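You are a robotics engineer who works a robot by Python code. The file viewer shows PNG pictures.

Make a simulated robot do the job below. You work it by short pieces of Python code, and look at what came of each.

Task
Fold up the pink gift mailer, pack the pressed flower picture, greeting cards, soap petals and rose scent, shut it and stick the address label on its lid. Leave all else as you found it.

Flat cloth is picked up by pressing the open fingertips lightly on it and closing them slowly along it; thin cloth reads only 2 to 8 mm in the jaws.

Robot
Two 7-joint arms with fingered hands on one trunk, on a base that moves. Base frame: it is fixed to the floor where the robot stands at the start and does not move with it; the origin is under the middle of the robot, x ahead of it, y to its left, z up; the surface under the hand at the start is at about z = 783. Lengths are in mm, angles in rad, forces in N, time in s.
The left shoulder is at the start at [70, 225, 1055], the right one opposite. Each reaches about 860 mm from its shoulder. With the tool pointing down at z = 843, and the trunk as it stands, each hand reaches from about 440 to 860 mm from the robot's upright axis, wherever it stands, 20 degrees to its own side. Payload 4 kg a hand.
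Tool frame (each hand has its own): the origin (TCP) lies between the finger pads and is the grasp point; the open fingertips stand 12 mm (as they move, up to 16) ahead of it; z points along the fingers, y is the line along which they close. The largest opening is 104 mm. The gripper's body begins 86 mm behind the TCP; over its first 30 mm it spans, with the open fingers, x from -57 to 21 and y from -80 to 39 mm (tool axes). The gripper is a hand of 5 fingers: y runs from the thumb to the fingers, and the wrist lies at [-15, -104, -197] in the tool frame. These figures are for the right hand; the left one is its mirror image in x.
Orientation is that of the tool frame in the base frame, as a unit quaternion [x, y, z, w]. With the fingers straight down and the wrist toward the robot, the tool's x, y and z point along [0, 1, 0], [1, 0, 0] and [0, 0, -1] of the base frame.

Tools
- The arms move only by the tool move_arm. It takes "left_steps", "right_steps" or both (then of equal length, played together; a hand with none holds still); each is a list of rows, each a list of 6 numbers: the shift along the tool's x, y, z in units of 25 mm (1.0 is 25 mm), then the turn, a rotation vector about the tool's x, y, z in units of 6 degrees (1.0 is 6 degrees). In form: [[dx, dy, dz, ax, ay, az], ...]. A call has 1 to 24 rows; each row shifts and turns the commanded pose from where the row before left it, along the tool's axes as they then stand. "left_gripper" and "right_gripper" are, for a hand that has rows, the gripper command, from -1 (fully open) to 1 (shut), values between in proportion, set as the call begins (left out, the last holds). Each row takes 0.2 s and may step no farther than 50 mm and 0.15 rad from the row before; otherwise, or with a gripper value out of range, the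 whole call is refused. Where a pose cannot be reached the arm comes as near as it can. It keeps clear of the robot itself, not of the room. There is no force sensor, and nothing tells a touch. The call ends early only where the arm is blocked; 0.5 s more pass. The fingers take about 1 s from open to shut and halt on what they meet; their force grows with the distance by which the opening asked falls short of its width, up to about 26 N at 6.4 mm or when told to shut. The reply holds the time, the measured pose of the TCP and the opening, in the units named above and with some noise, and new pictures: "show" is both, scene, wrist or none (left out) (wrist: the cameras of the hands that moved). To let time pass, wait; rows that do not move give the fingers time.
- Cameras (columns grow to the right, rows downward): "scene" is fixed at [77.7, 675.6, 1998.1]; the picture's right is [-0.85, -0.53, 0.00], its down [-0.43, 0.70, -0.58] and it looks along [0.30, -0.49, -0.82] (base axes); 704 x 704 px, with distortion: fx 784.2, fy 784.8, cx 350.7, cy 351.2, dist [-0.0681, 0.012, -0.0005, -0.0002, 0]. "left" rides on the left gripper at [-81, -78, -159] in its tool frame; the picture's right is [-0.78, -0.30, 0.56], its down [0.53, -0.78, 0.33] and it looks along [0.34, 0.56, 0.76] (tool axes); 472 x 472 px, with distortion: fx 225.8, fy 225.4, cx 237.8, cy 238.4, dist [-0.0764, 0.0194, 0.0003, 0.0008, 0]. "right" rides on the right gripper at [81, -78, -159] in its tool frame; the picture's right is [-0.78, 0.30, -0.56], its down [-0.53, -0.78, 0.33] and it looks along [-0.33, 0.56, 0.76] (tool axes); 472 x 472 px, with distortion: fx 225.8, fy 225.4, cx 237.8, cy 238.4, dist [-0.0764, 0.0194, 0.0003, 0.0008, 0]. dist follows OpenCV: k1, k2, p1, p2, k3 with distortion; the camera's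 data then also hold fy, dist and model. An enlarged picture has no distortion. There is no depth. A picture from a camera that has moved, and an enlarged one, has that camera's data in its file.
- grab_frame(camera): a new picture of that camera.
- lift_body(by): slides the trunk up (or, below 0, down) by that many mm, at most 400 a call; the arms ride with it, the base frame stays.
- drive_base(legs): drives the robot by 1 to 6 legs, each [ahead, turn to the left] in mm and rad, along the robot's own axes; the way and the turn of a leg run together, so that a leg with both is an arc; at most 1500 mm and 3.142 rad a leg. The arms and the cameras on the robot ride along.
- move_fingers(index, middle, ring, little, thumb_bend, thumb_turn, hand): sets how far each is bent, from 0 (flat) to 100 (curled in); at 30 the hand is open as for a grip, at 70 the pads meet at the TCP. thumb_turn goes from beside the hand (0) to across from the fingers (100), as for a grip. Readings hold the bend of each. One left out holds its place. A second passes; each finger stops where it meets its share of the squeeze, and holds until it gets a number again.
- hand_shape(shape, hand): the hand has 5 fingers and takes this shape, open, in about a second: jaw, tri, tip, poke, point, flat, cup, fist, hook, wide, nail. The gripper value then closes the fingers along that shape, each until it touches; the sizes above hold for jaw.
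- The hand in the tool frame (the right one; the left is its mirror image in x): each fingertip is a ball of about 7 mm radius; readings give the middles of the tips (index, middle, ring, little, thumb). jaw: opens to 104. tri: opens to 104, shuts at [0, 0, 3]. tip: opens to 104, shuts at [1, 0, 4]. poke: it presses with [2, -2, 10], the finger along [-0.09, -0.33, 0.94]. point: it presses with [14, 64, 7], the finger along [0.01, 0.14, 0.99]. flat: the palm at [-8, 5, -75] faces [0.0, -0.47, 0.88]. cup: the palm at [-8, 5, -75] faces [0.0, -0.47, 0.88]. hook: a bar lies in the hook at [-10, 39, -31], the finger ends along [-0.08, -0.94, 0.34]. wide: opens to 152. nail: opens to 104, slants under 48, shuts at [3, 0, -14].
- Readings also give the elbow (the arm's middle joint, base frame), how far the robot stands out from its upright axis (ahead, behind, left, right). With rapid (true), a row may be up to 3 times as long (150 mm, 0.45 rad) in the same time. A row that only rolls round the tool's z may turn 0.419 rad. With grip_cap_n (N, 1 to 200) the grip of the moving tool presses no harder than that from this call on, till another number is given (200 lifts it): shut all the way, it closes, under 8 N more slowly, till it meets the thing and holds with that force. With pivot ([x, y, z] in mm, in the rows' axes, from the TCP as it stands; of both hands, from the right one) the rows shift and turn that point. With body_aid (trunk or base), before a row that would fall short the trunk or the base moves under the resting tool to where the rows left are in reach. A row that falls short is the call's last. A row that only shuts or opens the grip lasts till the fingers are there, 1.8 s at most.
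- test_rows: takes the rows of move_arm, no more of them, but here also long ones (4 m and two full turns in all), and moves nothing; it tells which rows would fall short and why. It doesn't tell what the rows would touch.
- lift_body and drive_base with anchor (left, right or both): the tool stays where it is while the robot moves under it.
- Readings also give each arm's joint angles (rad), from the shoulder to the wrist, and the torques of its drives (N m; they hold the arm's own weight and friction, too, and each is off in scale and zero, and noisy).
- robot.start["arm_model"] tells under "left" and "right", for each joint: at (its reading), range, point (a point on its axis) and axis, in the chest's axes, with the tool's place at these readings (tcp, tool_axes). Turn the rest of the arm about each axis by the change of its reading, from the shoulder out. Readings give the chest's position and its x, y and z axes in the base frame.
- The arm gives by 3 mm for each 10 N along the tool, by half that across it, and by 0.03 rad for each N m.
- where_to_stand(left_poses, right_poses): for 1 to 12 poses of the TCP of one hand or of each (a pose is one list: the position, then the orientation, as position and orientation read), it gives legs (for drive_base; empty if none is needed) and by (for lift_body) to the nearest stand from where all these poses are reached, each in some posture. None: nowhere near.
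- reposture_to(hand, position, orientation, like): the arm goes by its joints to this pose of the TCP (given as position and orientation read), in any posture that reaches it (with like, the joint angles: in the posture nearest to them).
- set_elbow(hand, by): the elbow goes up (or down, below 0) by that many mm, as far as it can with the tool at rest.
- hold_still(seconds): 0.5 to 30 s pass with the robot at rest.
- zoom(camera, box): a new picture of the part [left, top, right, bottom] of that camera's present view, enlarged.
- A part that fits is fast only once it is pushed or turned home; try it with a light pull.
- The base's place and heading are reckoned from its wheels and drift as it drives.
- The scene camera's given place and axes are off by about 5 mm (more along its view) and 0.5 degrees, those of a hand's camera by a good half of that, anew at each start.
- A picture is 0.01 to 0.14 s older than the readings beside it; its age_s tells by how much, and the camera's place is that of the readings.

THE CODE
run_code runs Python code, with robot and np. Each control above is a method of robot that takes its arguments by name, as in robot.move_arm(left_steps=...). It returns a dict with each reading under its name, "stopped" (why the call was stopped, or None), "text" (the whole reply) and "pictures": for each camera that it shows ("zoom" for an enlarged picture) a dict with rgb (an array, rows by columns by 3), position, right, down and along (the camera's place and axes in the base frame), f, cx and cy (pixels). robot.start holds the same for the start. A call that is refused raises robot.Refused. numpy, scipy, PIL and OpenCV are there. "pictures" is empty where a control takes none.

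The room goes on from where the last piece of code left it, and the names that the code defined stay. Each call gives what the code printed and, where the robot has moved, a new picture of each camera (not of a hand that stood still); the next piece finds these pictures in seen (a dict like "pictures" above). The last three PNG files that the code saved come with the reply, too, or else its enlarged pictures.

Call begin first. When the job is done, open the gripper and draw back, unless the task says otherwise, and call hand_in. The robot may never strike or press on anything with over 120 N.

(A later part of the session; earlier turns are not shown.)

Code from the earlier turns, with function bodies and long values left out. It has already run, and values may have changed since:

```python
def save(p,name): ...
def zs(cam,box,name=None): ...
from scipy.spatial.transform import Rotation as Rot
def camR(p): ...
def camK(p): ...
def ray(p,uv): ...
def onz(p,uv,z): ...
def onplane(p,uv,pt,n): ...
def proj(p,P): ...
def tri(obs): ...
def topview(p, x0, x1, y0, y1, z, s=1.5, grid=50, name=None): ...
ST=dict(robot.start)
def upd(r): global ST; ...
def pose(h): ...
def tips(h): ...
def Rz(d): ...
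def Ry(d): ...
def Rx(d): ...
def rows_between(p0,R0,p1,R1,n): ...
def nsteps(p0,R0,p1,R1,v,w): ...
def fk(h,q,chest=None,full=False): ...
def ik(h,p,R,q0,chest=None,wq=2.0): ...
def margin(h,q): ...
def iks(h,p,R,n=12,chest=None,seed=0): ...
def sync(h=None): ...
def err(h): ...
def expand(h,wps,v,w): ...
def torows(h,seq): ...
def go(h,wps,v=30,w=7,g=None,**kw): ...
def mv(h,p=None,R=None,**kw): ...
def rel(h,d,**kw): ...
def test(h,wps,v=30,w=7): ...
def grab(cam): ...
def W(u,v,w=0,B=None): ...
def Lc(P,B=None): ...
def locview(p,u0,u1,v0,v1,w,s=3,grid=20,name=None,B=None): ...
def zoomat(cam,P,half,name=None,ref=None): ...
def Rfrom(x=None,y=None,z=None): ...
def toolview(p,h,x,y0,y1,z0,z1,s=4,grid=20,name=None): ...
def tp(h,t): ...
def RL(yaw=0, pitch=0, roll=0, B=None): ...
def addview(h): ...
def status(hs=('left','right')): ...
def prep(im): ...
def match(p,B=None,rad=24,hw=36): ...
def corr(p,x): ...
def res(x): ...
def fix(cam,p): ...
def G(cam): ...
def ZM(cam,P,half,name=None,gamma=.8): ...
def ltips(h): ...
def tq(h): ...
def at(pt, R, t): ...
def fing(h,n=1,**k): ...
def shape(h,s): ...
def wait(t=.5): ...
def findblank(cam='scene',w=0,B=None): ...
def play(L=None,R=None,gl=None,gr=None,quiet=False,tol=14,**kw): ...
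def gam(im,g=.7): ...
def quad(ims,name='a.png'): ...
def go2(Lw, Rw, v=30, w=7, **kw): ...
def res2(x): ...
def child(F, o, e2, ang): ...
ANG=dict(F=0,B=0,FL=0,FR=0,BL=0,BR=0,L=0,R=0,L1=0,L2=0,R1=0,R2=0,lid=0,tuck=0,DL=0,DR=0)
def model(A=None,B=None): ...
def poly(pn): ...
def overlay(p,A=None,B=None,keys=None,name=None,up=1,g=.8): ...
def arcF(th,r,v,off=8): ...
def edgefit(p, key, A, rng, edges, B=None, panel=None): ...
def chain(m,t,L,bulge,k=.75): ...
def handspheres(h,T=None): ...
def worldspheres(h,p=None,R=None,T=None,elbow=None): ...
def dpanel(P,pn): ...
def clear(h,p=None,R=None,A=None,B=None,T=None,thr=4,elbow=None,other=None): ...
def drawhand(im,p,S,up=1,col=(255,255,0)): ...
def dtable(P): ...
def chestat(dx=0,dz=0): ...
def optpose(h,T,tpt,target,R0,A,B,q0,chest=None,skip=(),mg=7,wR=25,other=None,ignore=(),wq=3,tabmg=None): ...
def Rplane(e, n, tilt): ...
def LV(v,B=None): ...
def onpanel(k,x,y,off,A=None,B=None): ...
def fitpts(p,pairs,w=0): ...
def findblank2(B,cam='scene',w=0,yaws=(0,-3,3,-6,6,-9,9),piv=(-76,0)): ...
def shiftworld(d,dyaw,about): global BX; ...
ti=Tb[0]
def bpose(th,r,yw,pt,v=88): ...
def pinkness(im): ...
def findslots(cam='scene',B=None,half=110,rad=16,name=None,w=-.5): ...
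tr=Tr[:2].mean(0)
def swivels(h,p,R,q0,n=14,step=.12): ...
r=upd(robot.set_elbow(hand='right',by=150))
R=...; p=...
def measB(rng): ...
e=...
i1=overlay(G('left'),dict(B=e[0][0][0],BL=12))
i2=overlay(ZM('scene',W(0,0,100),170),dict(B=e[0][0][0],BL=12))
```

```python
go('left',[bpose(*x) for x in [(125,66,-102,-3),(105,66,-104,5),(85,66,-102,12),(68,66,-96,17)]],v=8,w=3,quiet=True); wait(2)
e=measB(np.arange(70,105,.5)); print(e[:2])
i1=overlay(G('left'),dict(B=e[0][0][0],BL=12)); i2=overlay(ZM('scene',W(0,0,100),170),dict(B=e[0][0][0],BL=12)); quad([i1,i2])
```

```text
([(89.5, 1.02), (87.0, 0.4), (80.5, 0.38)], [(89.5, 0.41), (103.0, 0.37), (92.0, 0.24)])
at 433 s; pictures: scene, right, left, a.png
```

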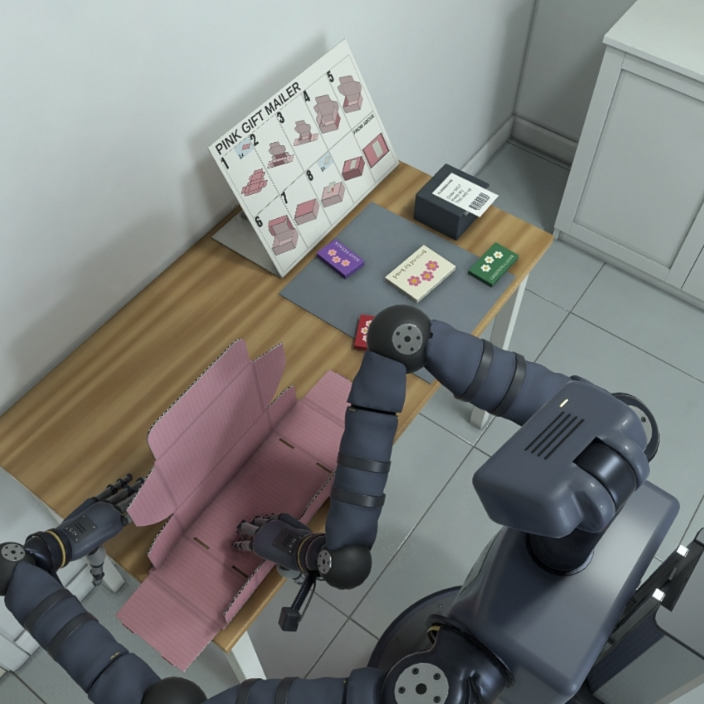

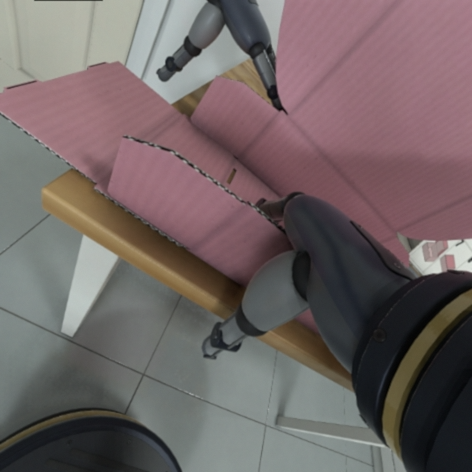

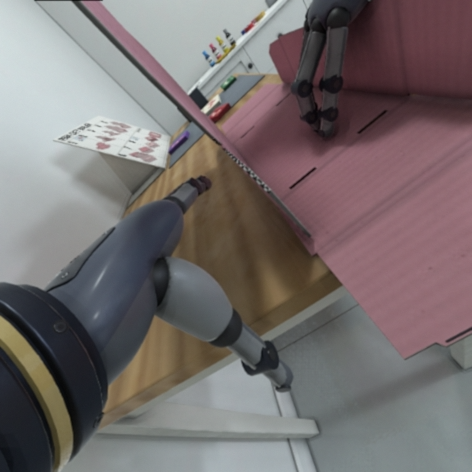

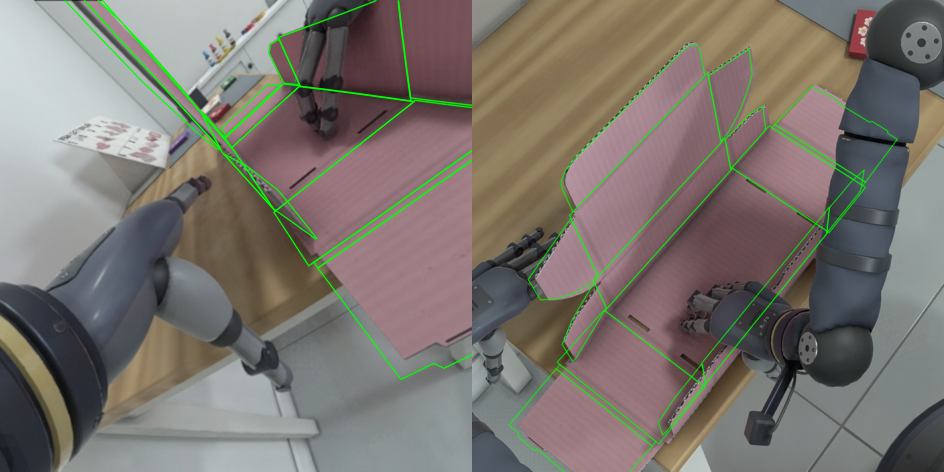

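```python
ANG.update(B=88,BL=12)
R=RL(3,6)
go('right',[(at(W(-26,65,20),R,tr),R),(at(W(-26,62,110),R,tr),R),(W(-60,-90,150),RL(15,0))],v=20,quiet=True)
R=RL(-80,12); go('left',[(at(W(115,230,70),R,ti),R),(at(W(60,250,130),RL(-70,5),ti),RL(-70,5))],v=25,quiet=True)
r=upd(robot.set_elbow(hand='right',by=-70))
b=findslots('right',half=0); b=findslots('left',half=0); BX=findslots()
i1=overlay(G('left')); i2=overlay(G('right')); quad([i1,i2])
```

```text
slots right 4 shift [-4.9 -7. ] 0.65 res [0.8 0.5 0.5 0.2]
slots left 4 shift [-5.1 -7.5] 0.52 res [0.5 0.6 1.1 0.8]
slots scene 4 shift [-6.2 -5.3] 0.66 res [0.3 0.2 0.2 0.3]
at 441 s; pictures: scene, right, left, a.png
```

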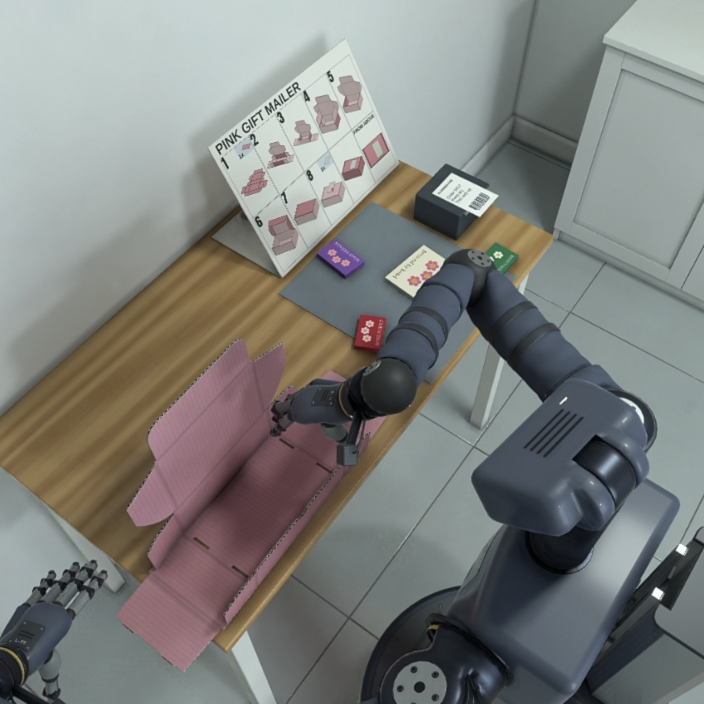

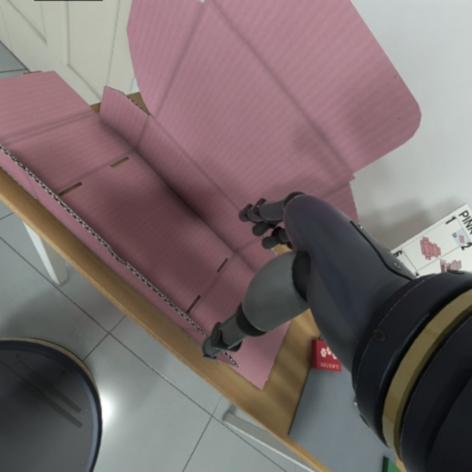

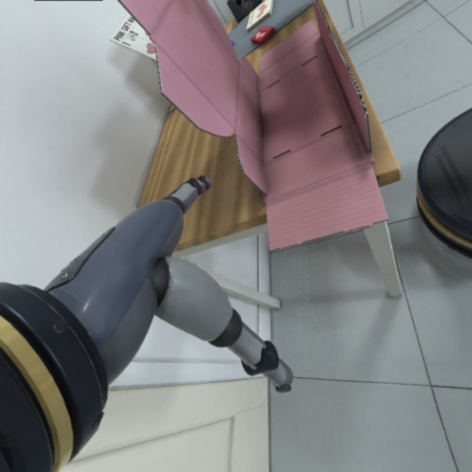

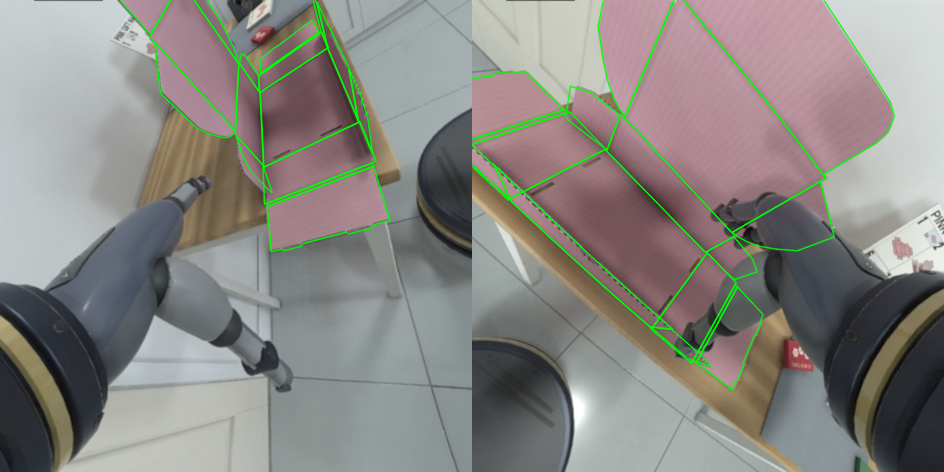

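```python
ANG.update(BL=5)
shape('left','point'); wait(1); fing('left',1,index=0); Tp_=np.array(ST['left_fingertips']); print(Tp_); ti=Tp_[0]
fing('right',1,index=40,middle=40,ring=42,little=35,thumb_bend=45); Tr=np.array(ST['right_fingertips']); print(Tr)
Rh_=RL(0,2); ph=W(-4,8,11)
print(clear('right',ph,Rh_,dict(FL=138,BL=138,FR=138,BR=138),thr=10))
def earpose(k,phi,yw,pt,r=56,h=42,B=None,t=None):
    sg=1 if k[1]=='L' else -1; e=(1 if k[0]=='F' else -1)*sg
    R=RL(yw*sg,pt); return at(onpanel(k,-e*h,r,-8,{k:phi}),R,ti if t is None else t),R
EP={'B':[(-12,-95,8),(20,-95,8),(50,-90,8),(80,-80,8),(110,-70,5),(138,-60,0)],'F':[(-12,-70,8),(20,-70,8),(50,-70,8),(80,-75,8),(110,-80,5),(138,-85,0)]}
oth=worldspheres('right',ph,Rh_)
for k in('BL','FL'):
    q=np.array(ST['left_joint angles'])
    for x in EP[k[0]]:
        p,R=earpose(k,*x); q,e=ik('left',p,R,q); print(k,x[0],round(e,1),margin('left',q).min().round(2),clear('left',p,R,{k:max(x[0],0)},thr=6,other=oth))
```

```text
[[-12.7  95.3 -24.5]
 [  9.5  -7.8 -57.9]
 [ 25.3  -8.8 -63.4]
 [ 37.2  -9.7 -65. ]
 [-17.6  30.1 -27.4]]
[[  5.2  47.2   4.5]
 [-11.   45.5   3.9]
 [-27.3  44.3  -0.6]
 [-42.   52.2 -15.9]
 [ -3.6 -39.5   2.6]]
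{'thumbT-base': 0.0, 'indexT-base': 1.1, 'thumbT-table': 1.6, 'middleT-base': 1.7, 'indexT-table': 2.7, 'middleT-table': 3.3, 'ringT-base': 6.1, 'ringT-table': 7.7}
BL -12 0.0 0.33 {}
BL 20 0.0 0.38 {'indexT-BL': 0.8, 'index2-BL': 5.4}
BL 50 0.0 0.54 {'indexT-BL': 0.5}
BL 80 0.0 0.79 {'indexT-BL': 0.1}
BL 110 0.0 0.64 {'indexT-BL': -0.2}
BL 138 0.0 0.51 {'indexT-BL': -0.5}
FL -12 0.0 0.39 {}
FL 20 0.0 0.49 {'indexT-FL': -0.8, 'index2-FL': 5.3}
FL 50 0.0 0.53 {'indexT-FL': -0.5}
FL 80 0.0 0.6 {'indexT-FL': -0.1}
FL 110 0.0 0.61 {'indexT-FL': 0.3}
FL 138 0.0 0.58 {'indexT-FL': 0.7}
at 446 s; pictures: scene, right, left
```

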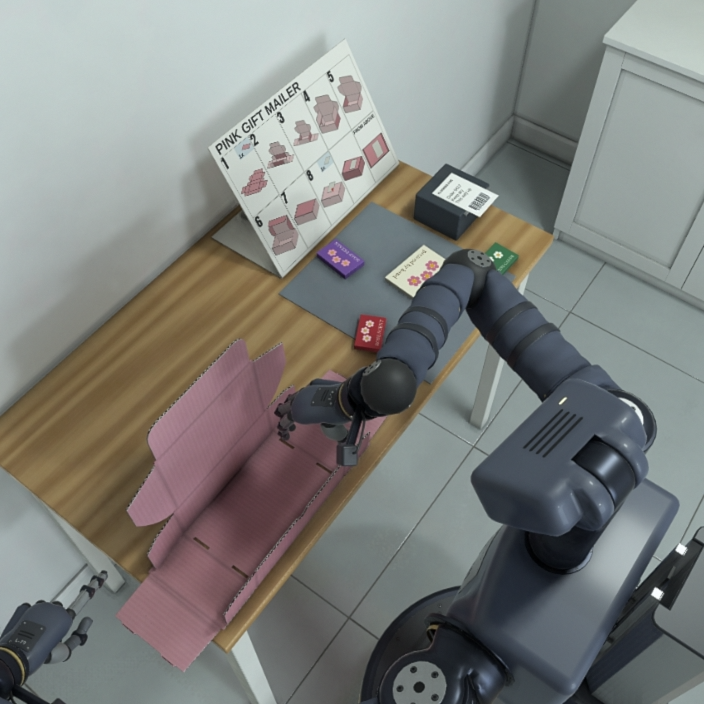

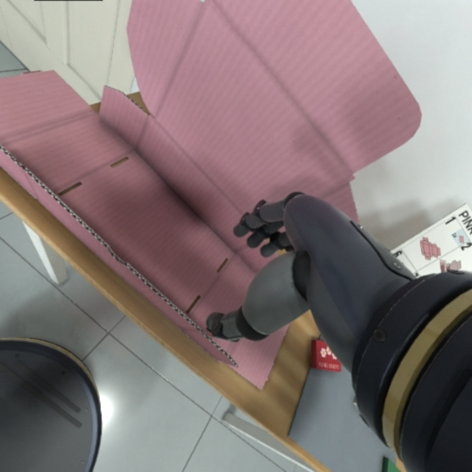

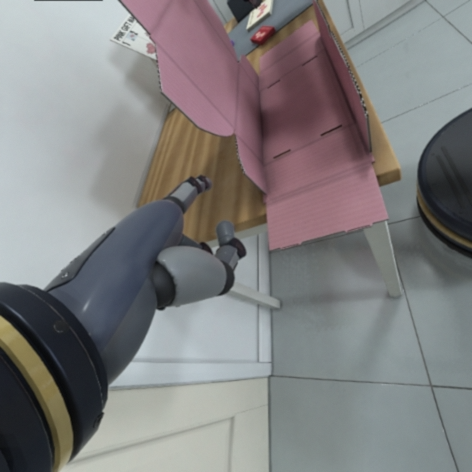

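```python
Rh_=RL(0,1)
go('right',[(W(-8,8,125),Rh_),(W(-7,8,20),Rh_)],v=20,quiet=True); go('right',[(W(-7,8,4),Rh_)],v=5); print(ltips('right').round(1))
def earpath(k,phis,**kw):
    T=np.array(EP[k[0]]); return [earpose(k,f,np.interp(f,T[:,0],T[:,1]),np.interp(f,T[:,0],T[:,2]),h=36,**kw) for f in phis]
def measear(k,cams,rng=np.arange(50,150)):
    return [edgefit(G(c),k,ANG,rng,[2,3,4]) for c in cams]
p,R=earpath('BL',[-14])[0]
go('left',[(p+LV([0,45,25]),R),(p,R)],v=20,quiet=True)
go('left',earpath('BL',[10,35,60,85,110,122,134]),v=9,w=4); print(ltips('left')[0].round(1))
e=measear('BL',['scene','right']); print(e)
i1=overlay(G('right'),dict(BL=130))
go('left',earpath('BL',[115,95,70,55]),v=12,w=5,quiet=True); wait(1)
e=measear('BL',['scene','right','left']); print(e)
i2=overlay(G('left'),dict(BL=90)); quad([i1,i2])
```

```text
right loc [-2.6  6.9 11.4] err [ 4.3 -1.4  7.4] [-0.1  0.5 -0.3] open 71.8 q [ 1.52  0.09 -1.62  1.83  0.87 -1.62  1.71] marg 0.39 elb [ 380.  -19. 1002.]
[[ 43.1  12.9   7.4]
 [ 42.9  -4.4   7.9]
 [ 41.5 -20.7  12.4]
 [ 49.2 -35.4  27.9]
 [-42.1   3.5   8.5]]
left loc [ -0.5 172.9   9.6] err [ 1.9  1.  -1.5] [-0.1 -0.6  0.4] open 46.7 q [ 0.95  1.25 -0.96  1.99  1.66 -1.04 -0.42] marg 0.53 elb [224. 762. 961.]
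[34.7 88.  29.2]
[[(75.0, 0.59), (70.0, 0.59), (81.0, 0.52)], [(100.0, 0.55), (130.0, 0.4), (111.0, 0.39)]]
[[(89.0, 0.74), (73.0, 0.54), (81.0, 0.41)], [(93.0, 0.82), (101.0, 0.63), (99.0, 0.54)], [(143.0, 0.8), (131.0, 0.77), (104.0, 0.33)]]
at 462 s; pictures: scene, right, left, a.png
```

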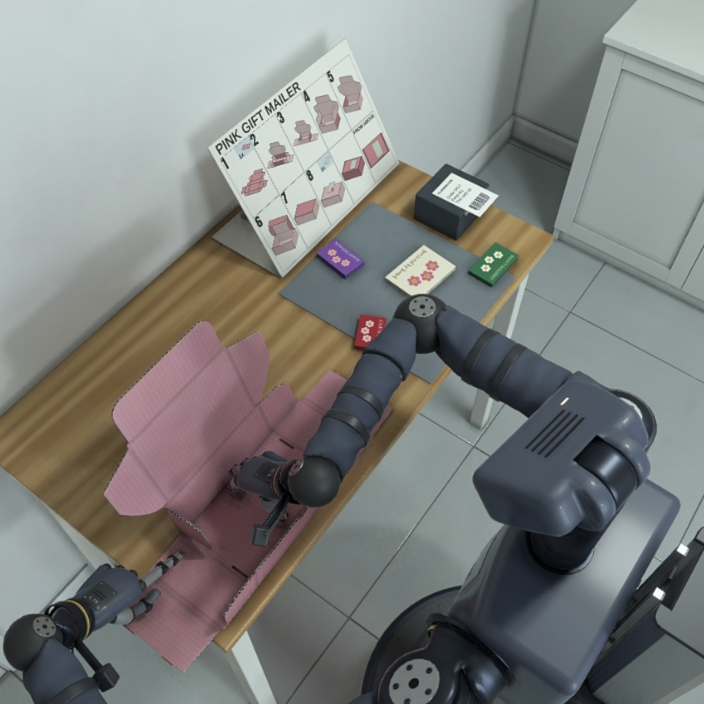

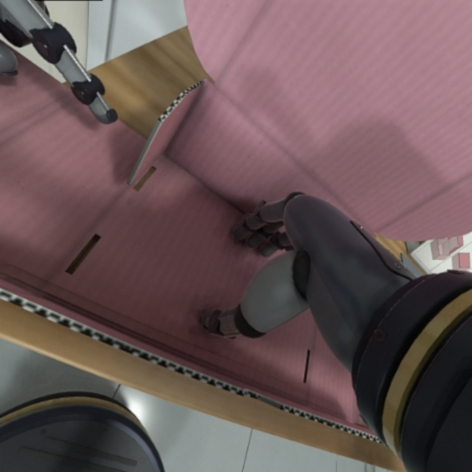

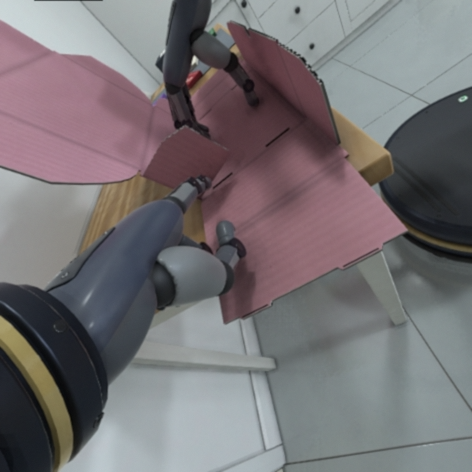

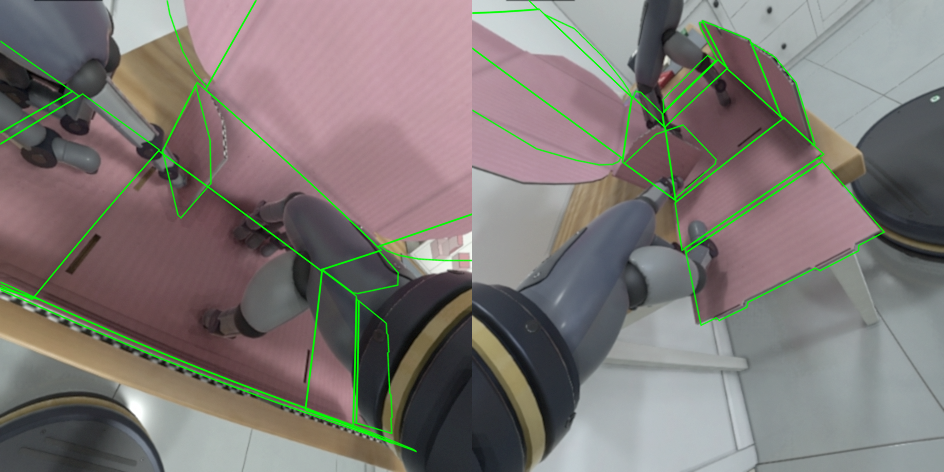

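```python
e=measB(np.arange(65,100,.5)); print(e[:2])
z1=ZM('left',W(60,20,50),60)
go('right',[(W(-12,8,20),Rh_),(W(-16,8,120),Rh_),(W(-60,-70,150),RL(10,0))],v=15,quiet=True); wait(1)
e=measB(np.arange(65,100,.5)); print(e[:2])
BX=findslots()
ANG.update(B=e[0][0][0],BL=92)
quad([gam(z1['rgb']),overlay(G('left')),overlay(G('right')),overlay(ZM('scene',W(0,60,60),130))])
```

```text
([(74.0, 1.46), (89.0, 0.38), (86.5, 0.32)], [(70.5, 0.39), (95.0, 0.35), (75.0, 0.32)])
([(74.0, 1.44), (89.0, 0.36), (86.5, 0.32)], [(70.5, 0.37), (95.0, 0.36), (75.0, 0.35)])
slots scene 3 shift [-0.2  0.1] 0.07 res [0.4 0.4 0.1]
at 467 s; pictures: scene, right, a.png
```

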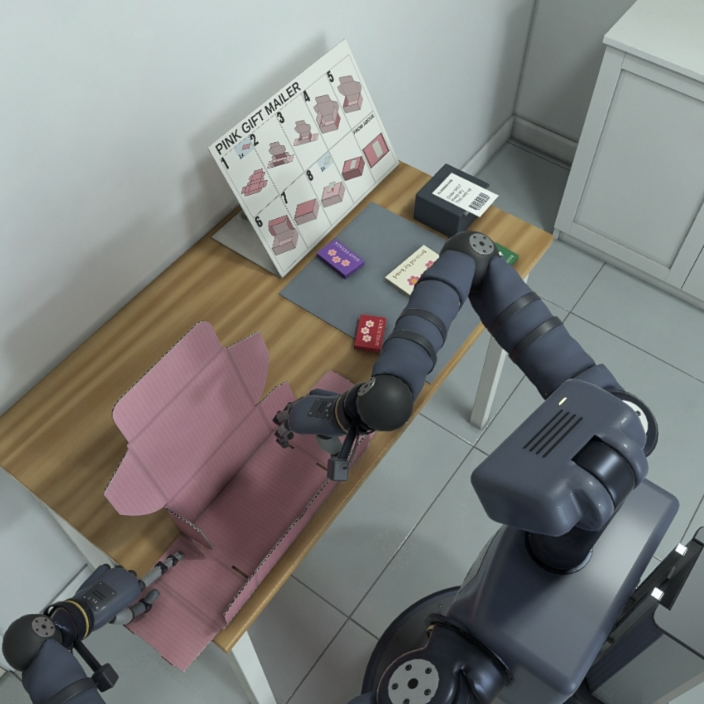

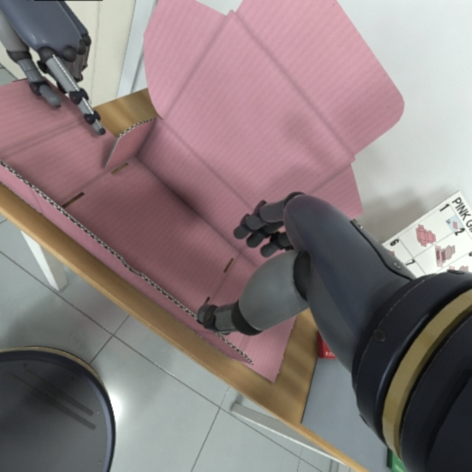

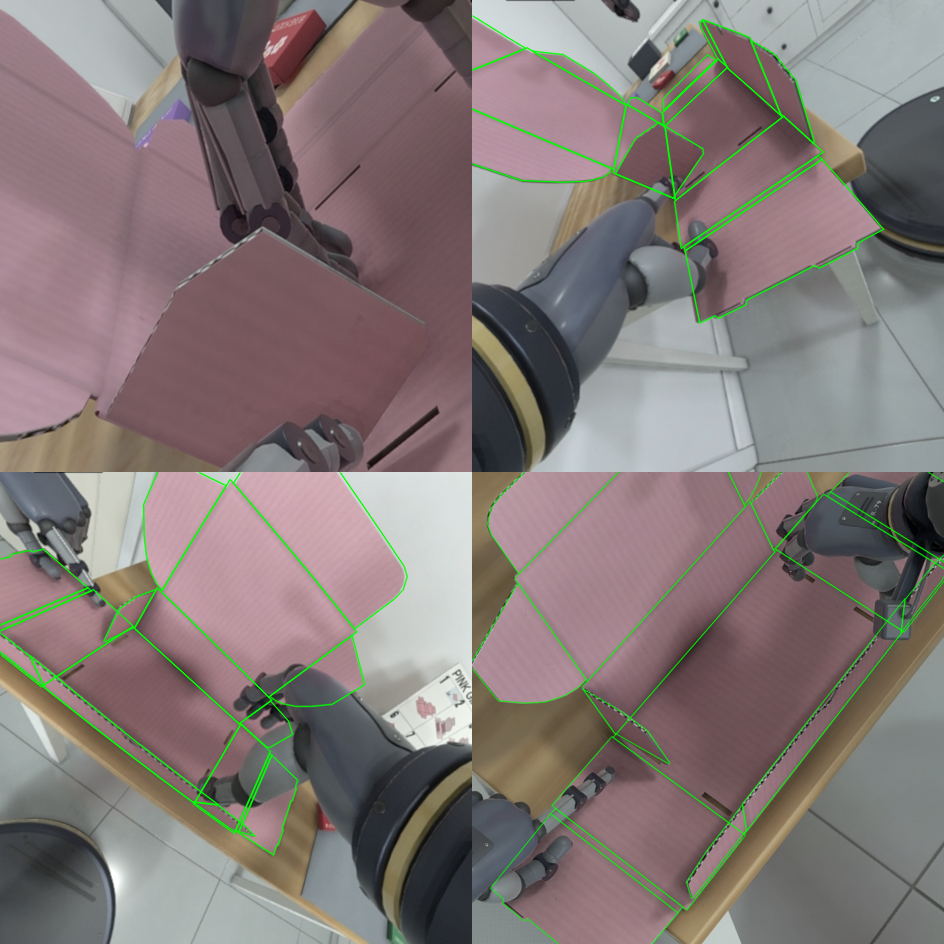

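```python
def holdR(v=8,u=-9):
    go('right',[(W(u-4,v,125),Rh_),(W(u,v,20),Rh_)],v=20,quiet=True); go('right',[(W(u,v,4),Rh_)],v=5,quiet=True); print('hold',ltips('right')[[0,4]].round(1).tolist())
holdR()
def bpose(th,r,yw,pt,v=88):
    R=RL(yw,pt); return at(onpanel('B',-v,r,-8,dict(B=th))+LV([-2,0,0]),R,ti),R
wp=[(at(W(60,215,50),RL(-90,8),ti),RL(-90,8)),(at(W(125,190,55),RL(-95,10),ti),RL(-95,10)),bpose(60,62,-98,12),bpose(75,62,-102,12),bpose(98,62,-105,10)]
for (p,R),b in zip(wp,[74,74,74,75,98]): print(clear('left',p,R,dict(B=b),thr=5))
go('left',wp[:3],v=20,quiet=True); go('left',wp[3:],v=5,w=3,quiet=True)
print(measB(np.arange(65,100,.5))[:2]); wait(5)
go('left',[wp[3],wp[2]],v=5,w=3,quiet=True); wait(1)
print(measB(np.arange(65,100,.5))[:2])
```

```text
hold [[39.4, 12.9, 9.2], [-44.6, 13.5, 10.5]]
{}
{}
{}
{'index2-B': -1.7, 'indexT-B': -1.5, 'index2-lid': -1.0, 'index2-DL': -0.6, 'index1-DL': -0.2, 'indexT-lid': 0.5, 'index2-BL': 1.1, 'index1-B': 4.5, 'indexT-DL': 4.5}
{'indexT-B': -1.2, 'index2-B': 3.4, 'index2-lid': 4.5}
([(92.0, 0.98), (85.0, 0.46), (79.0, 0.4)], [(90.0, 0.43), (93.0, 0.23), (78.5, 0.12)])
([(89.0, 1.32), (85.0, 0.45), (79.0, 0.39)], [(86.5, 0.44), (89.5, 0.26), (96.5, 0.15)])
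at 484 s; pictures: scene, right, left
```

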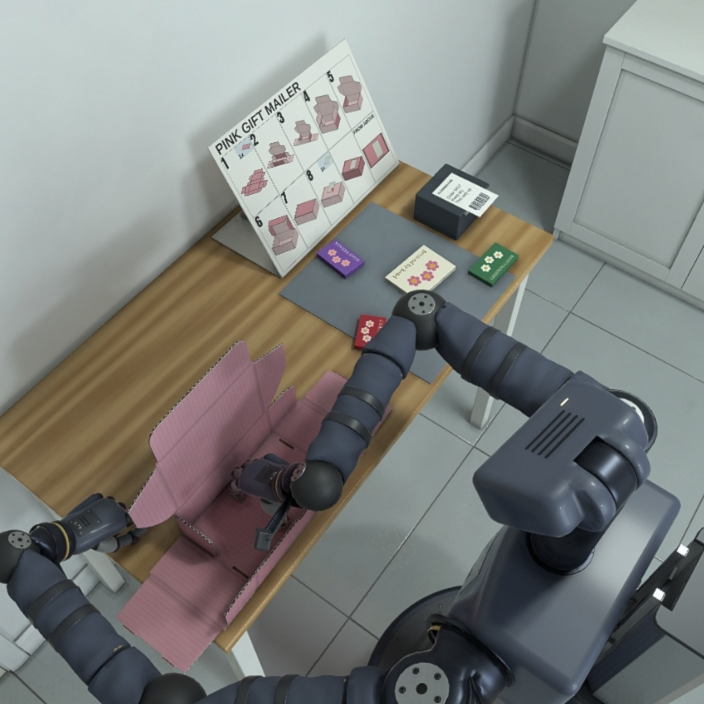

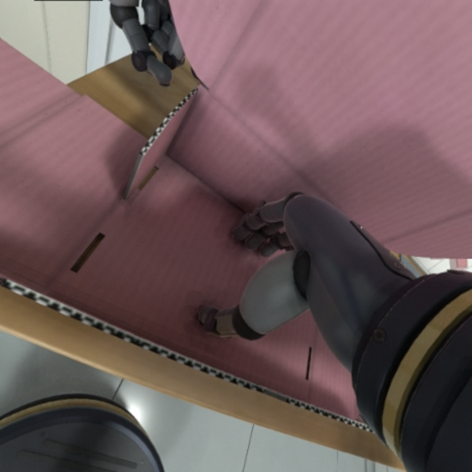

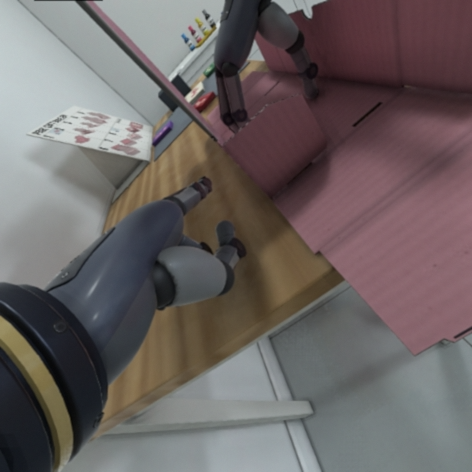

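```python
ANG.update(B=89)
def earpath(k,phis,h=24,**kw):
    T=np.array(EP[k[0]]); return [earpose(k,f,np.interp(f,T[:,0],T[:,1]),np.interp(f,T[:,0],T[:,2])-4,h=h,**kw) for f in phis]
p,R=earpath('FL',[-16])[0]
for f,(pp,RR) in zip([0,60,134],earpath('FL',[0,60,134])): print(clear('left',pp,RR,dict(FL=f),thr=6,other=worldspheres('right')))
go('left',[(at(W(120,225,55),RL(-90,8),ti),RL(-90,8)),(at(W(-20,235,50),RL(-75,5),ti),RL(-75,5)),(p+LV([-3,50,15]),R),(p,R)],v=25,quiet=True)
go('left',earpath('FL',[10,35,60,85,110,122,133]),v=9,w=4); print(ltips('left')[0].round(1))
i1=overlay(G('right'),dict(FL=133))
go('left',earpath('FL',[115,95,70,55]),v=12,w=5,quiet=True); wait(1)
p=G('left'); print(edgefit(p,'F',ANG,np.arange(70,100),[2]),edgefit(G('scene'),'F',ANG,np.arange(70,100),[2]))
print(measear('FL',['scene','right','left']))
i2=overlay(p,dict(FL=90)); quad([i1,i2])
```

```text
{'indexT-FL': -0.2, 'index2-FL': 2.3}
{'indexT-FL': -0.1}
{'indexT-FL': 0.4}
left loc [-26.4 181.5   6.6] err [ 2.9  0.9 -0.5] [-0.2 -0.3  0.5] open 49.4 q [ 0.9   1.18 -0.82  1.92  1.8  -1.34 -0.81] marg 0.59 elb [238. 752. 938.]
[-35.1  84.   24.5]
[(78.0, 0.99), (80.0, 0.99), (93.0, 0.75)] [(73.0, 1.0), (77.0, 0.87), (91.0, 0.37)]
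[[(91.0, 0.98), (142.0, 0.8), (146.0, 0.75)], [(88.0, 0.94), (94.0, 0.64), (100.0, 0.57)], [(116.0, 0.58), (77.0, 0.57), (128.0, 0.47)]]
at 497 s; pictures: scene, left, a.png
```

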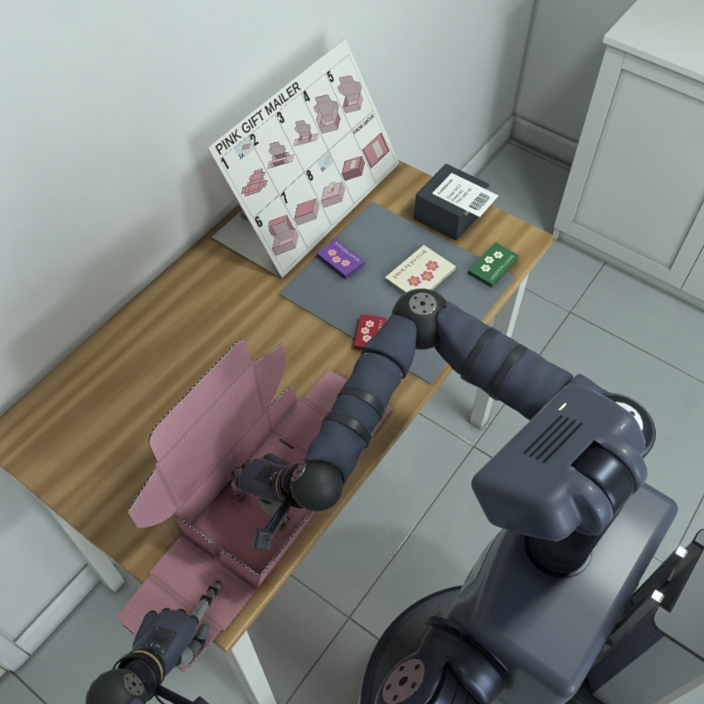

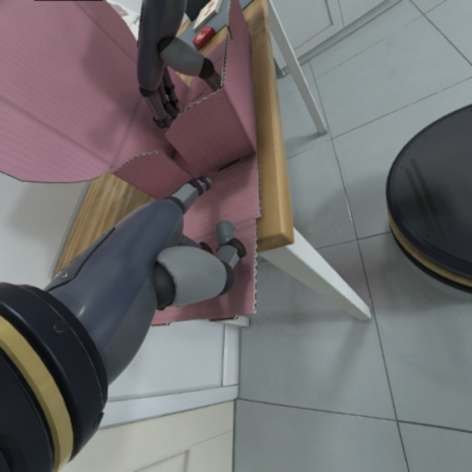

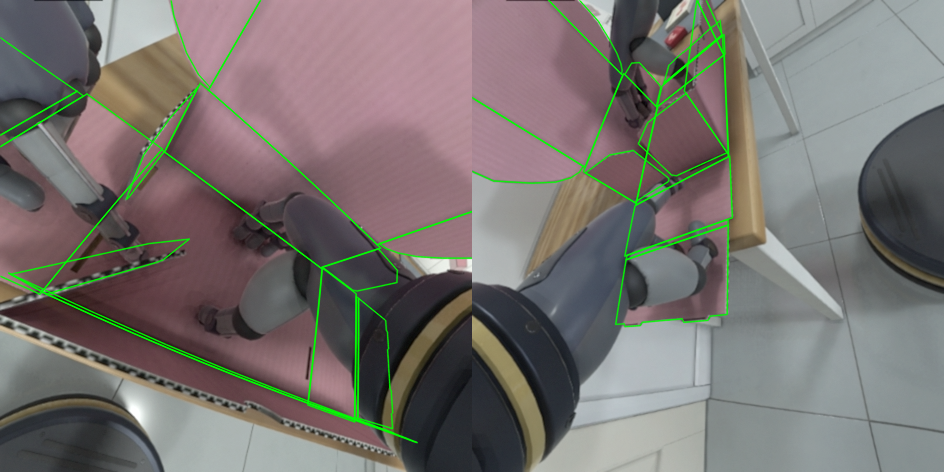

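```python
ANG.update(F=78,FL=90)
go('left',[(at(W(-50,215,60),RL(-70,4),ti),RL(-70,4)),(W(-60,300,150),RL(-45,0))],v=25,quiet=True)
go('right',[(W(-12,8,20),Rh_),(W(-14,8,125),Rh_),(W(-40,-120,150),RL(25,0)),(W(0,-300,120),RL(70,0))],v=25,quiet=True)
shape('right','point'); shape('left','jaw'); fing('right',1,index=0); fing('left',2,index=40,middle=40,ring=42,little=35,thumb_bend=45)
TpR=np.array(ST['right_fingertips']); tiR=TpR[0]; print(TpR,ST['left_fingertips'])
BX=findslots()
def holdL(v=-8,u=-9):
    go('left',[(W(u-4,v,130),Rh_),(W(u,v,20),Rh_)],v=22,quiet=True); go('left',[(W(u,v,4),Rh_)],v=5); print('hold',ltips('left')[[0,4]].round(1).tolist())
go('left',[(W(-25,130,150),RL(-15,0))],v=25,quiet=True)
holdL()
for k in('BR','FR'):
    for f,(pp,RR) in zip([0,60,134],earpath(k,[0,60,134],t=tiR)): print(clear('right',pp,RR,{k:f},thr=6,other=worldspheres('left')))
```

```text
[[ 12.5  98.4 -26.9]
 [-10.7  -7.2 -57.4]
 [-25.1  -9.3 -62.2]
 [-36.3 -10.7 -65.6]
 [ 17.7  31.  -26.9]] [[-5.5, 46.9, 4.0], [11.7, 45.9, 3.9], [27.3, 44.0, -0.2], [43.5, 52.1, -16.6], [-3.2, -40.9, 2.6]]
slots scene 3 shift [5.9 2.9] -2.59 res [6.1 1.5 5. ]
left loc [-6.8 -7.6 11.6] err [2.2 0.1 7.6] [-0.3  0.4  0.3] open 72.0 q [ 1.37  0.62 -1.48  2.19  0.76 -1.64  1.55] marg 0.32 elb [383. 617. 968.]
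hold [[39.6, -12.0, 8.2], [-48.0, -11.7, 9.2]]
{'indexT-BR': 0.2, 'index2-BR': 1.1}
{'indexT-BR': 0.2}
{'indexT-BR': 0.2}
{'indexT-FR': 0.2, 'index2-FR': 1.5}
{'indexT-FR': 0.2}
{'indexT-FR': 0.2}
at 517 s; pictures: scene, right, left, 692_zoom.png
```

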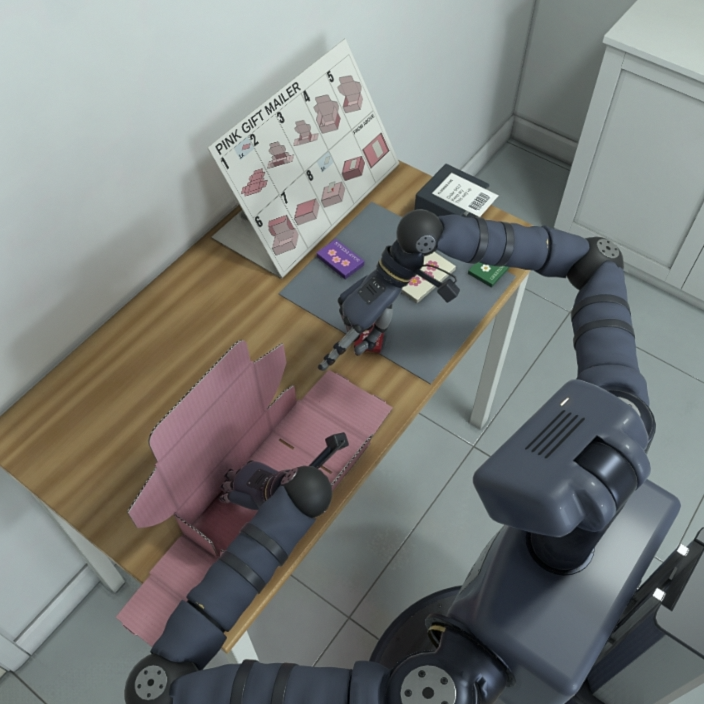

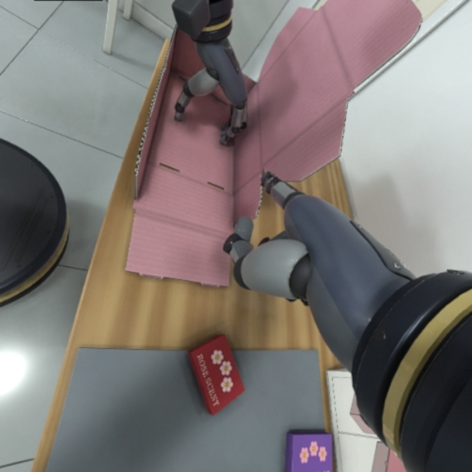

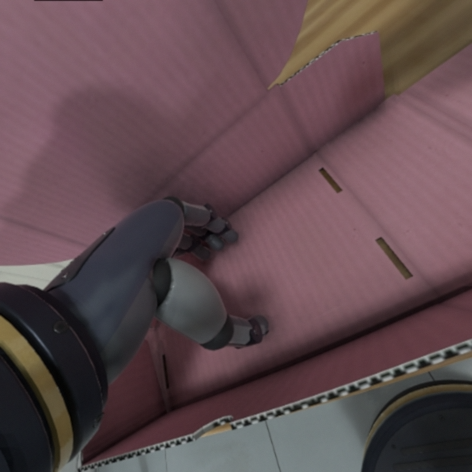

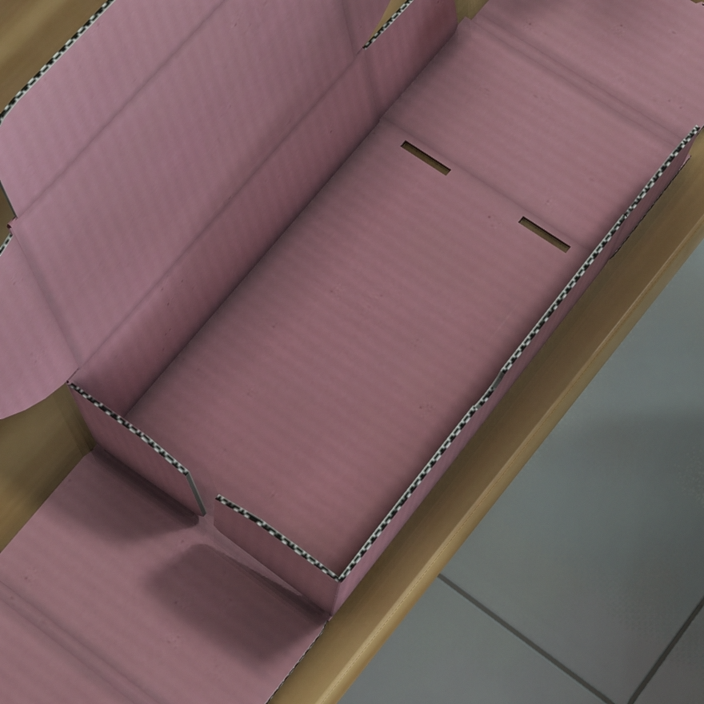

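```python
y0=BX['yaw']+2.59; BX=dict(c=BX['c']-Rz(y0)@np.array([5.9,2.9,0]),yaw=y0); print(BX)
b=findslots('left',half=0,rad=8)
p,R=earpath('BR',[-16],t=tiR)[0]
go('right',[(p+LV([5,-55,35]),R),(p,R)],v=20,quiet=True)
go('right',earpath('BR',[10,35,60,85,110,122,133],t=tiR),v=9,w=4); print(ltips('right')[0].round(1))
i1=overlay(G('left'),dict(BR=133))
go('right',earpath('BR',[115,95,70,55],t=tiR),v=12,w=5,quiet=True)
p,R=earpath('FR',[-16],t=tiR)[0]
go('right',[(at(W(20,-230,45),RL(80,5),tiR),RL(80,5)),(p+LV([-3,-50,15]),R),(p,R)],v=25,quiet=True)
go('right',earpath('FR',[10,35,60,85,110,122,133],t=tiR),v=9,w=4); print(ltips('right')[0].round(1))
i2=overlay(G('left'),dict(BR=90,FR=133))
go('right',earpath('FR',[115,95,70,55],t=tiR),v=12,w=5,quiet=True); wait(1)
print(measB(np.arange(65,100,.5))[:1])
quad([i1,i2,overlay(G('left'),dict(BR=90,FR=90)),overlay(G('right'),dict(BR=90,FR=90))])
```

```text
{'c': array([483.943, 288.721, 782.   ]), 'yaw': np.float64(-3.4323287966037492)}
slots left 3 shift [1.1 1. ] 0.34 res [0.3 0.3 0.1]
right loc [  -2.4 -176.7    1.6] err [ 3.3  0.1 -0.9] [ 0.1 -0.4 -0.2] open 49.4 q [ 1.31  0.83 -1.37  1.98  1.39 -1.05  0.02] marg 0.54 elb [ 258. -230.  963.]
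[ 30.  -85.8  20.1]
right loc [ -30.  -183.1    9.2] err [ 3.9  0.2 -1.6] [-0.  -0.  -0.7] open 49.8 q [ 1.29  0.83 -1.31  1.95  1.66 -1.15 -0.45] marg 0.56 elb [ 258. -233.  958.]
[-34.9 -86.6  28.1]
([(79.5, 1.25), (90.5, 0.39), (89.5, 0.3)],)
at 539 s; pictures: scene, right, a.png
```

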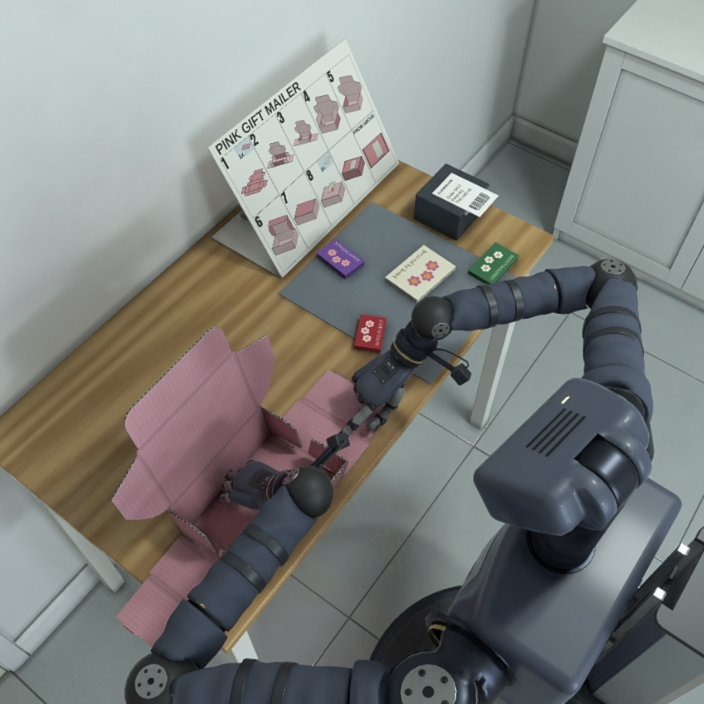

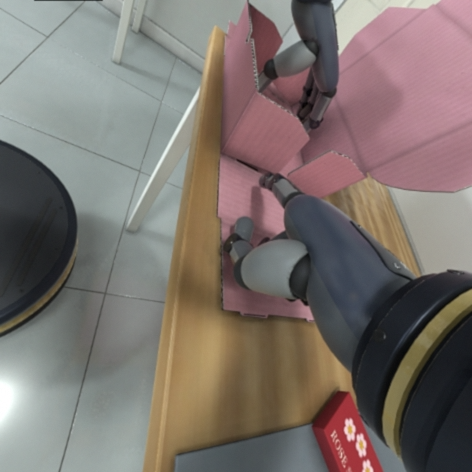

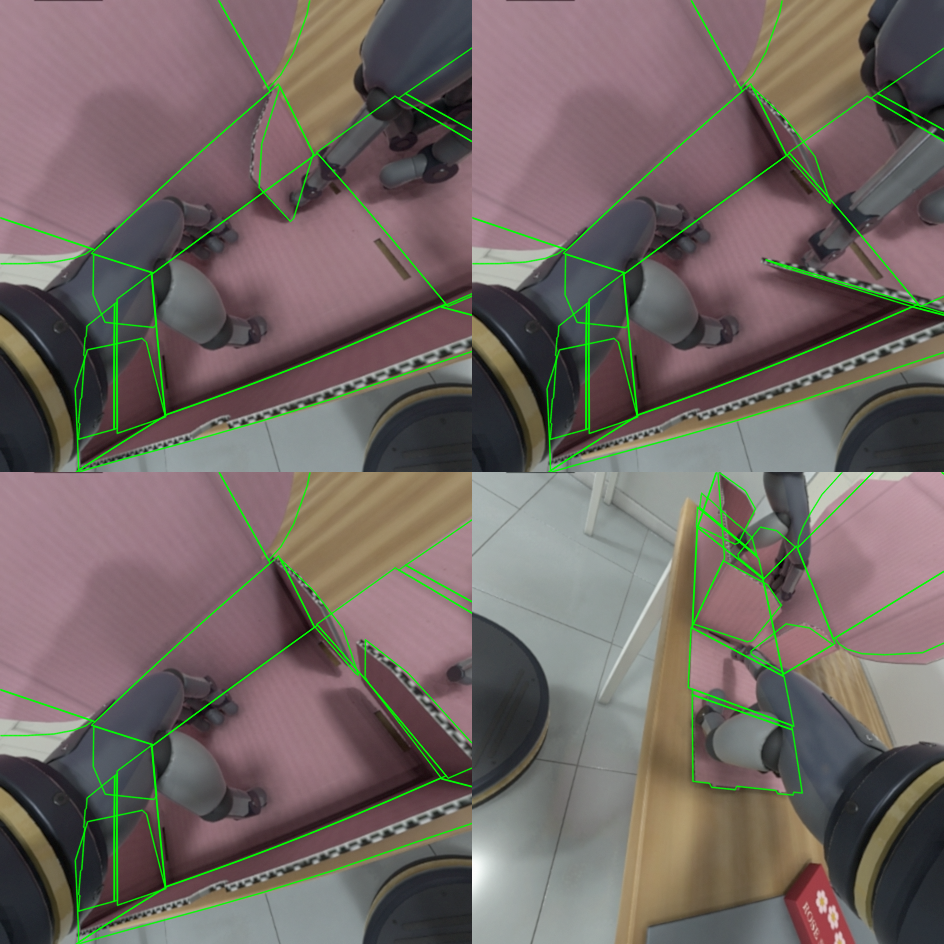

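```python
ANG.update(F=80,B=79.5,FR=90,BR=91)
def wposeR(k,th,r,yw,pt,v=-88):
    R=RL(yw,pt); x=v if k=='F' else -v
    return at(onpanel(k,x,r,-8,{k:th})+LV([-3,0,0]),R,tiR),R
wp=[(at(W(-60,-200,50),RL(75,5),tiR),RL(75,5)),(at(W(-120,-150,55),RL(65,8),tiR),RL(65,8)),wposeR('F',66,60,60,8),wposeR('F',80,60,60,8),wposeR('F',96,60,60,8)]
for (p,R),b in zip(wp,[80,80,80,80,96]): print(clear('right',p,R,dict(F=b),thr=5,other=worldspheres('left')))
go('right',wp[:3],v=20,quiet=True); go('right',wp[3:],v=4,quiet=True); print(ltips('right')[0].round(1),edgefit(G('left'),'F',ANG,np.arange(70,100,.5),[2]))
go('right',[wp[3],wp[2]],v=6,quiet=True); print(edgefit(G('left'),'F',ANG,np.arange(70,100,.5),[2]))
go('right',[wp[1],wp[0],(at(W(60,-215,50),RL(90,8),tiR),RL(90,8))],v=25,quiet=True)
wb=[(at(W(125,-190,55),RL(95,10),tiR),RL(95,10)),wposeR('B',62,62,98,12),wposeR('B',78,62,102,12),wposeR('B',96,62,105,10)]
go('right',wb[:2],v=20,quiet=True); go('right',wb[2:],v=4,w=3,quiet=True); print(measB(np.arange(65,100,.5))[:1])
go('right',[wb[2],wb[1]],v=6,w=3,quiet=True); print(measB(np.arange(65,100,.5))[:1])
go('right',[wb[0],(at(W(90,-260,110),RL(80,5),tiR),RL(80,5))],v=25,quiet=True)
ANG.update(F=89,B=89); quad([overlay(G('left')),overlay(G('right'))])
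```

```text
{}
{}
{}
{'indexT-F': 4.4}
{'indexT-F': 3.8}
right hand would fall short: row 10, 11, 12 (row 10: joint 4 at its end (1 is at the shoulder); short by 8.0 mm and 0.017 rad; the last pose is in reach with the trunk moved by 50.0 mm; with body_aid the robot looks for a place from which the rows are in reach)
right fingertips at the last pose, as now bent (base frame): [[371.0, 206.0, 830.0], [330.0, 105.0, 847.0], [341.0, 94.0, 852.0], [350.0, 86.0, 855.0], [330.0, 155.0, 822.0]]
Traceback (most recent call last):
  File "code81", line 8, in <module>
    go('right',wp[:3],v=20,quiet=True); go('right',wp[3:],v=4,quiet=True); print(ltips('right')[0].round(1),edgefit(G('left'),'F',ANG,np.arange(70,100,.5),[2]))
    ~~^^^^^^^^^^^^^^^^^^^^^^^^^^^^^^^^
  File "code7", line 76, in go
    return play(L=s,gl=g,**kw) if h=='left' else play(R=s,gr=g,**kw)
                                                 ~~~~^^^^^^^^^^^^^^^
  File "code30", line 11, in play
    if 'fall short' in tt: print(tt); raise RuntimeError('rows out of reach; nothing moved in this chunk')
                                      ^^^^^^^^^^^^^^^^^^^^^^^^^^^^^^^^^^^^^^^^^^^^^^^^^^^^^^^^^^^^^^^^^^^^
RuntimeError: rows out of reach; nothing moved in this chunk
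at 539 s; pictures: scene
```

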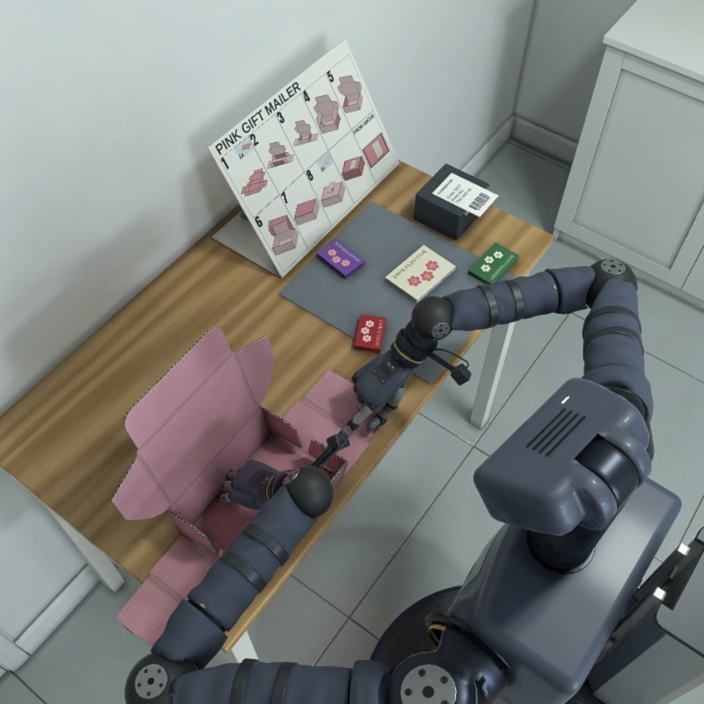

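```python
wp=[(at(W(-60,-200,50),RL(82,5),tiR),RL(82,5)),(at(W(-115,-150,52),RL(82,8),tiR),RL(82,8)),wposeR('F',68,58,80,8,-98),wposeR('F',80,58,80,8,-98),wposeR('F',97,58,78,8,-98)]
for (p,R),b in zip(wp,[80,80,80,80,96]): print(clear('right',p,R,dict(F=b),thr=5,other=worldspheres('left')))
go('right',wp[:3],v=20,quiet=True); go('right',wp[3:],v=4,quiet=True); print(ltips('right')[0].round(1),edgefit(G('left'),'F',ANG,np.arange(70,100,.5),[2]))
go('right',[wp[3],wp[2]],v=6,quiet=True); print(edgefit(G('left'),'F',ANG,np.arange(70,100,.5),[2]))
go('right',[wp[1],wp[0],(at(W(60,-215,50),RL(90,8),tiR),RL(90,8))],v=25,quiet=True)
wb=[(at(W(125,-190,55),RL(95,10),tiR),RL(95,10)),wposeR('B',62,62,98,12),wposeR('B',78,62,102,12),wposeR('B',96,62,105,10)]
go('right',wb[:2],v=20,quiet=True); go('right',wb[2:],v=4,w=3,quiet=True); print(measB(np.arange(65,100,.5))[:1])
go('right',[wb[2],wb[1]],v=6,w=3,quiet=True); print(measB(np.arange(65,100,.5))[:1])
go('right',[wb[0],(at(W(90,-260,110),RL(80,5),tiR),RL(80,5))],v=25,quiet=True)
ANG.update(F=89,B=89); quad([overlay(G('left')),overlay(G('right'))])
```

```text
{}
{}
{}
{'index2-F': 2.5, 'index2-FR': 2.7, 'indexT-F': 3.0, 'indexT-FR': 3.2}
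{'indexT-F': 2.2, 'index2-F': 4.5, 'index2-FR': 4.6}
[-80.8 -98.9  53.6] [(93.5, 1.26), (91.5, 1.17), (87.5, 0.96)]
[(91.5, 1.28), (88.5, 1.0), (79.0, 0.52)]
([(92.0, 1.16), (98.5, 0.61), (85.0, 0.44)],)
([(89.0, 1.46), (97.0, 0.62), (85.0, 0.43)],)
at 557 s; pictures: scene, right, a.png
```

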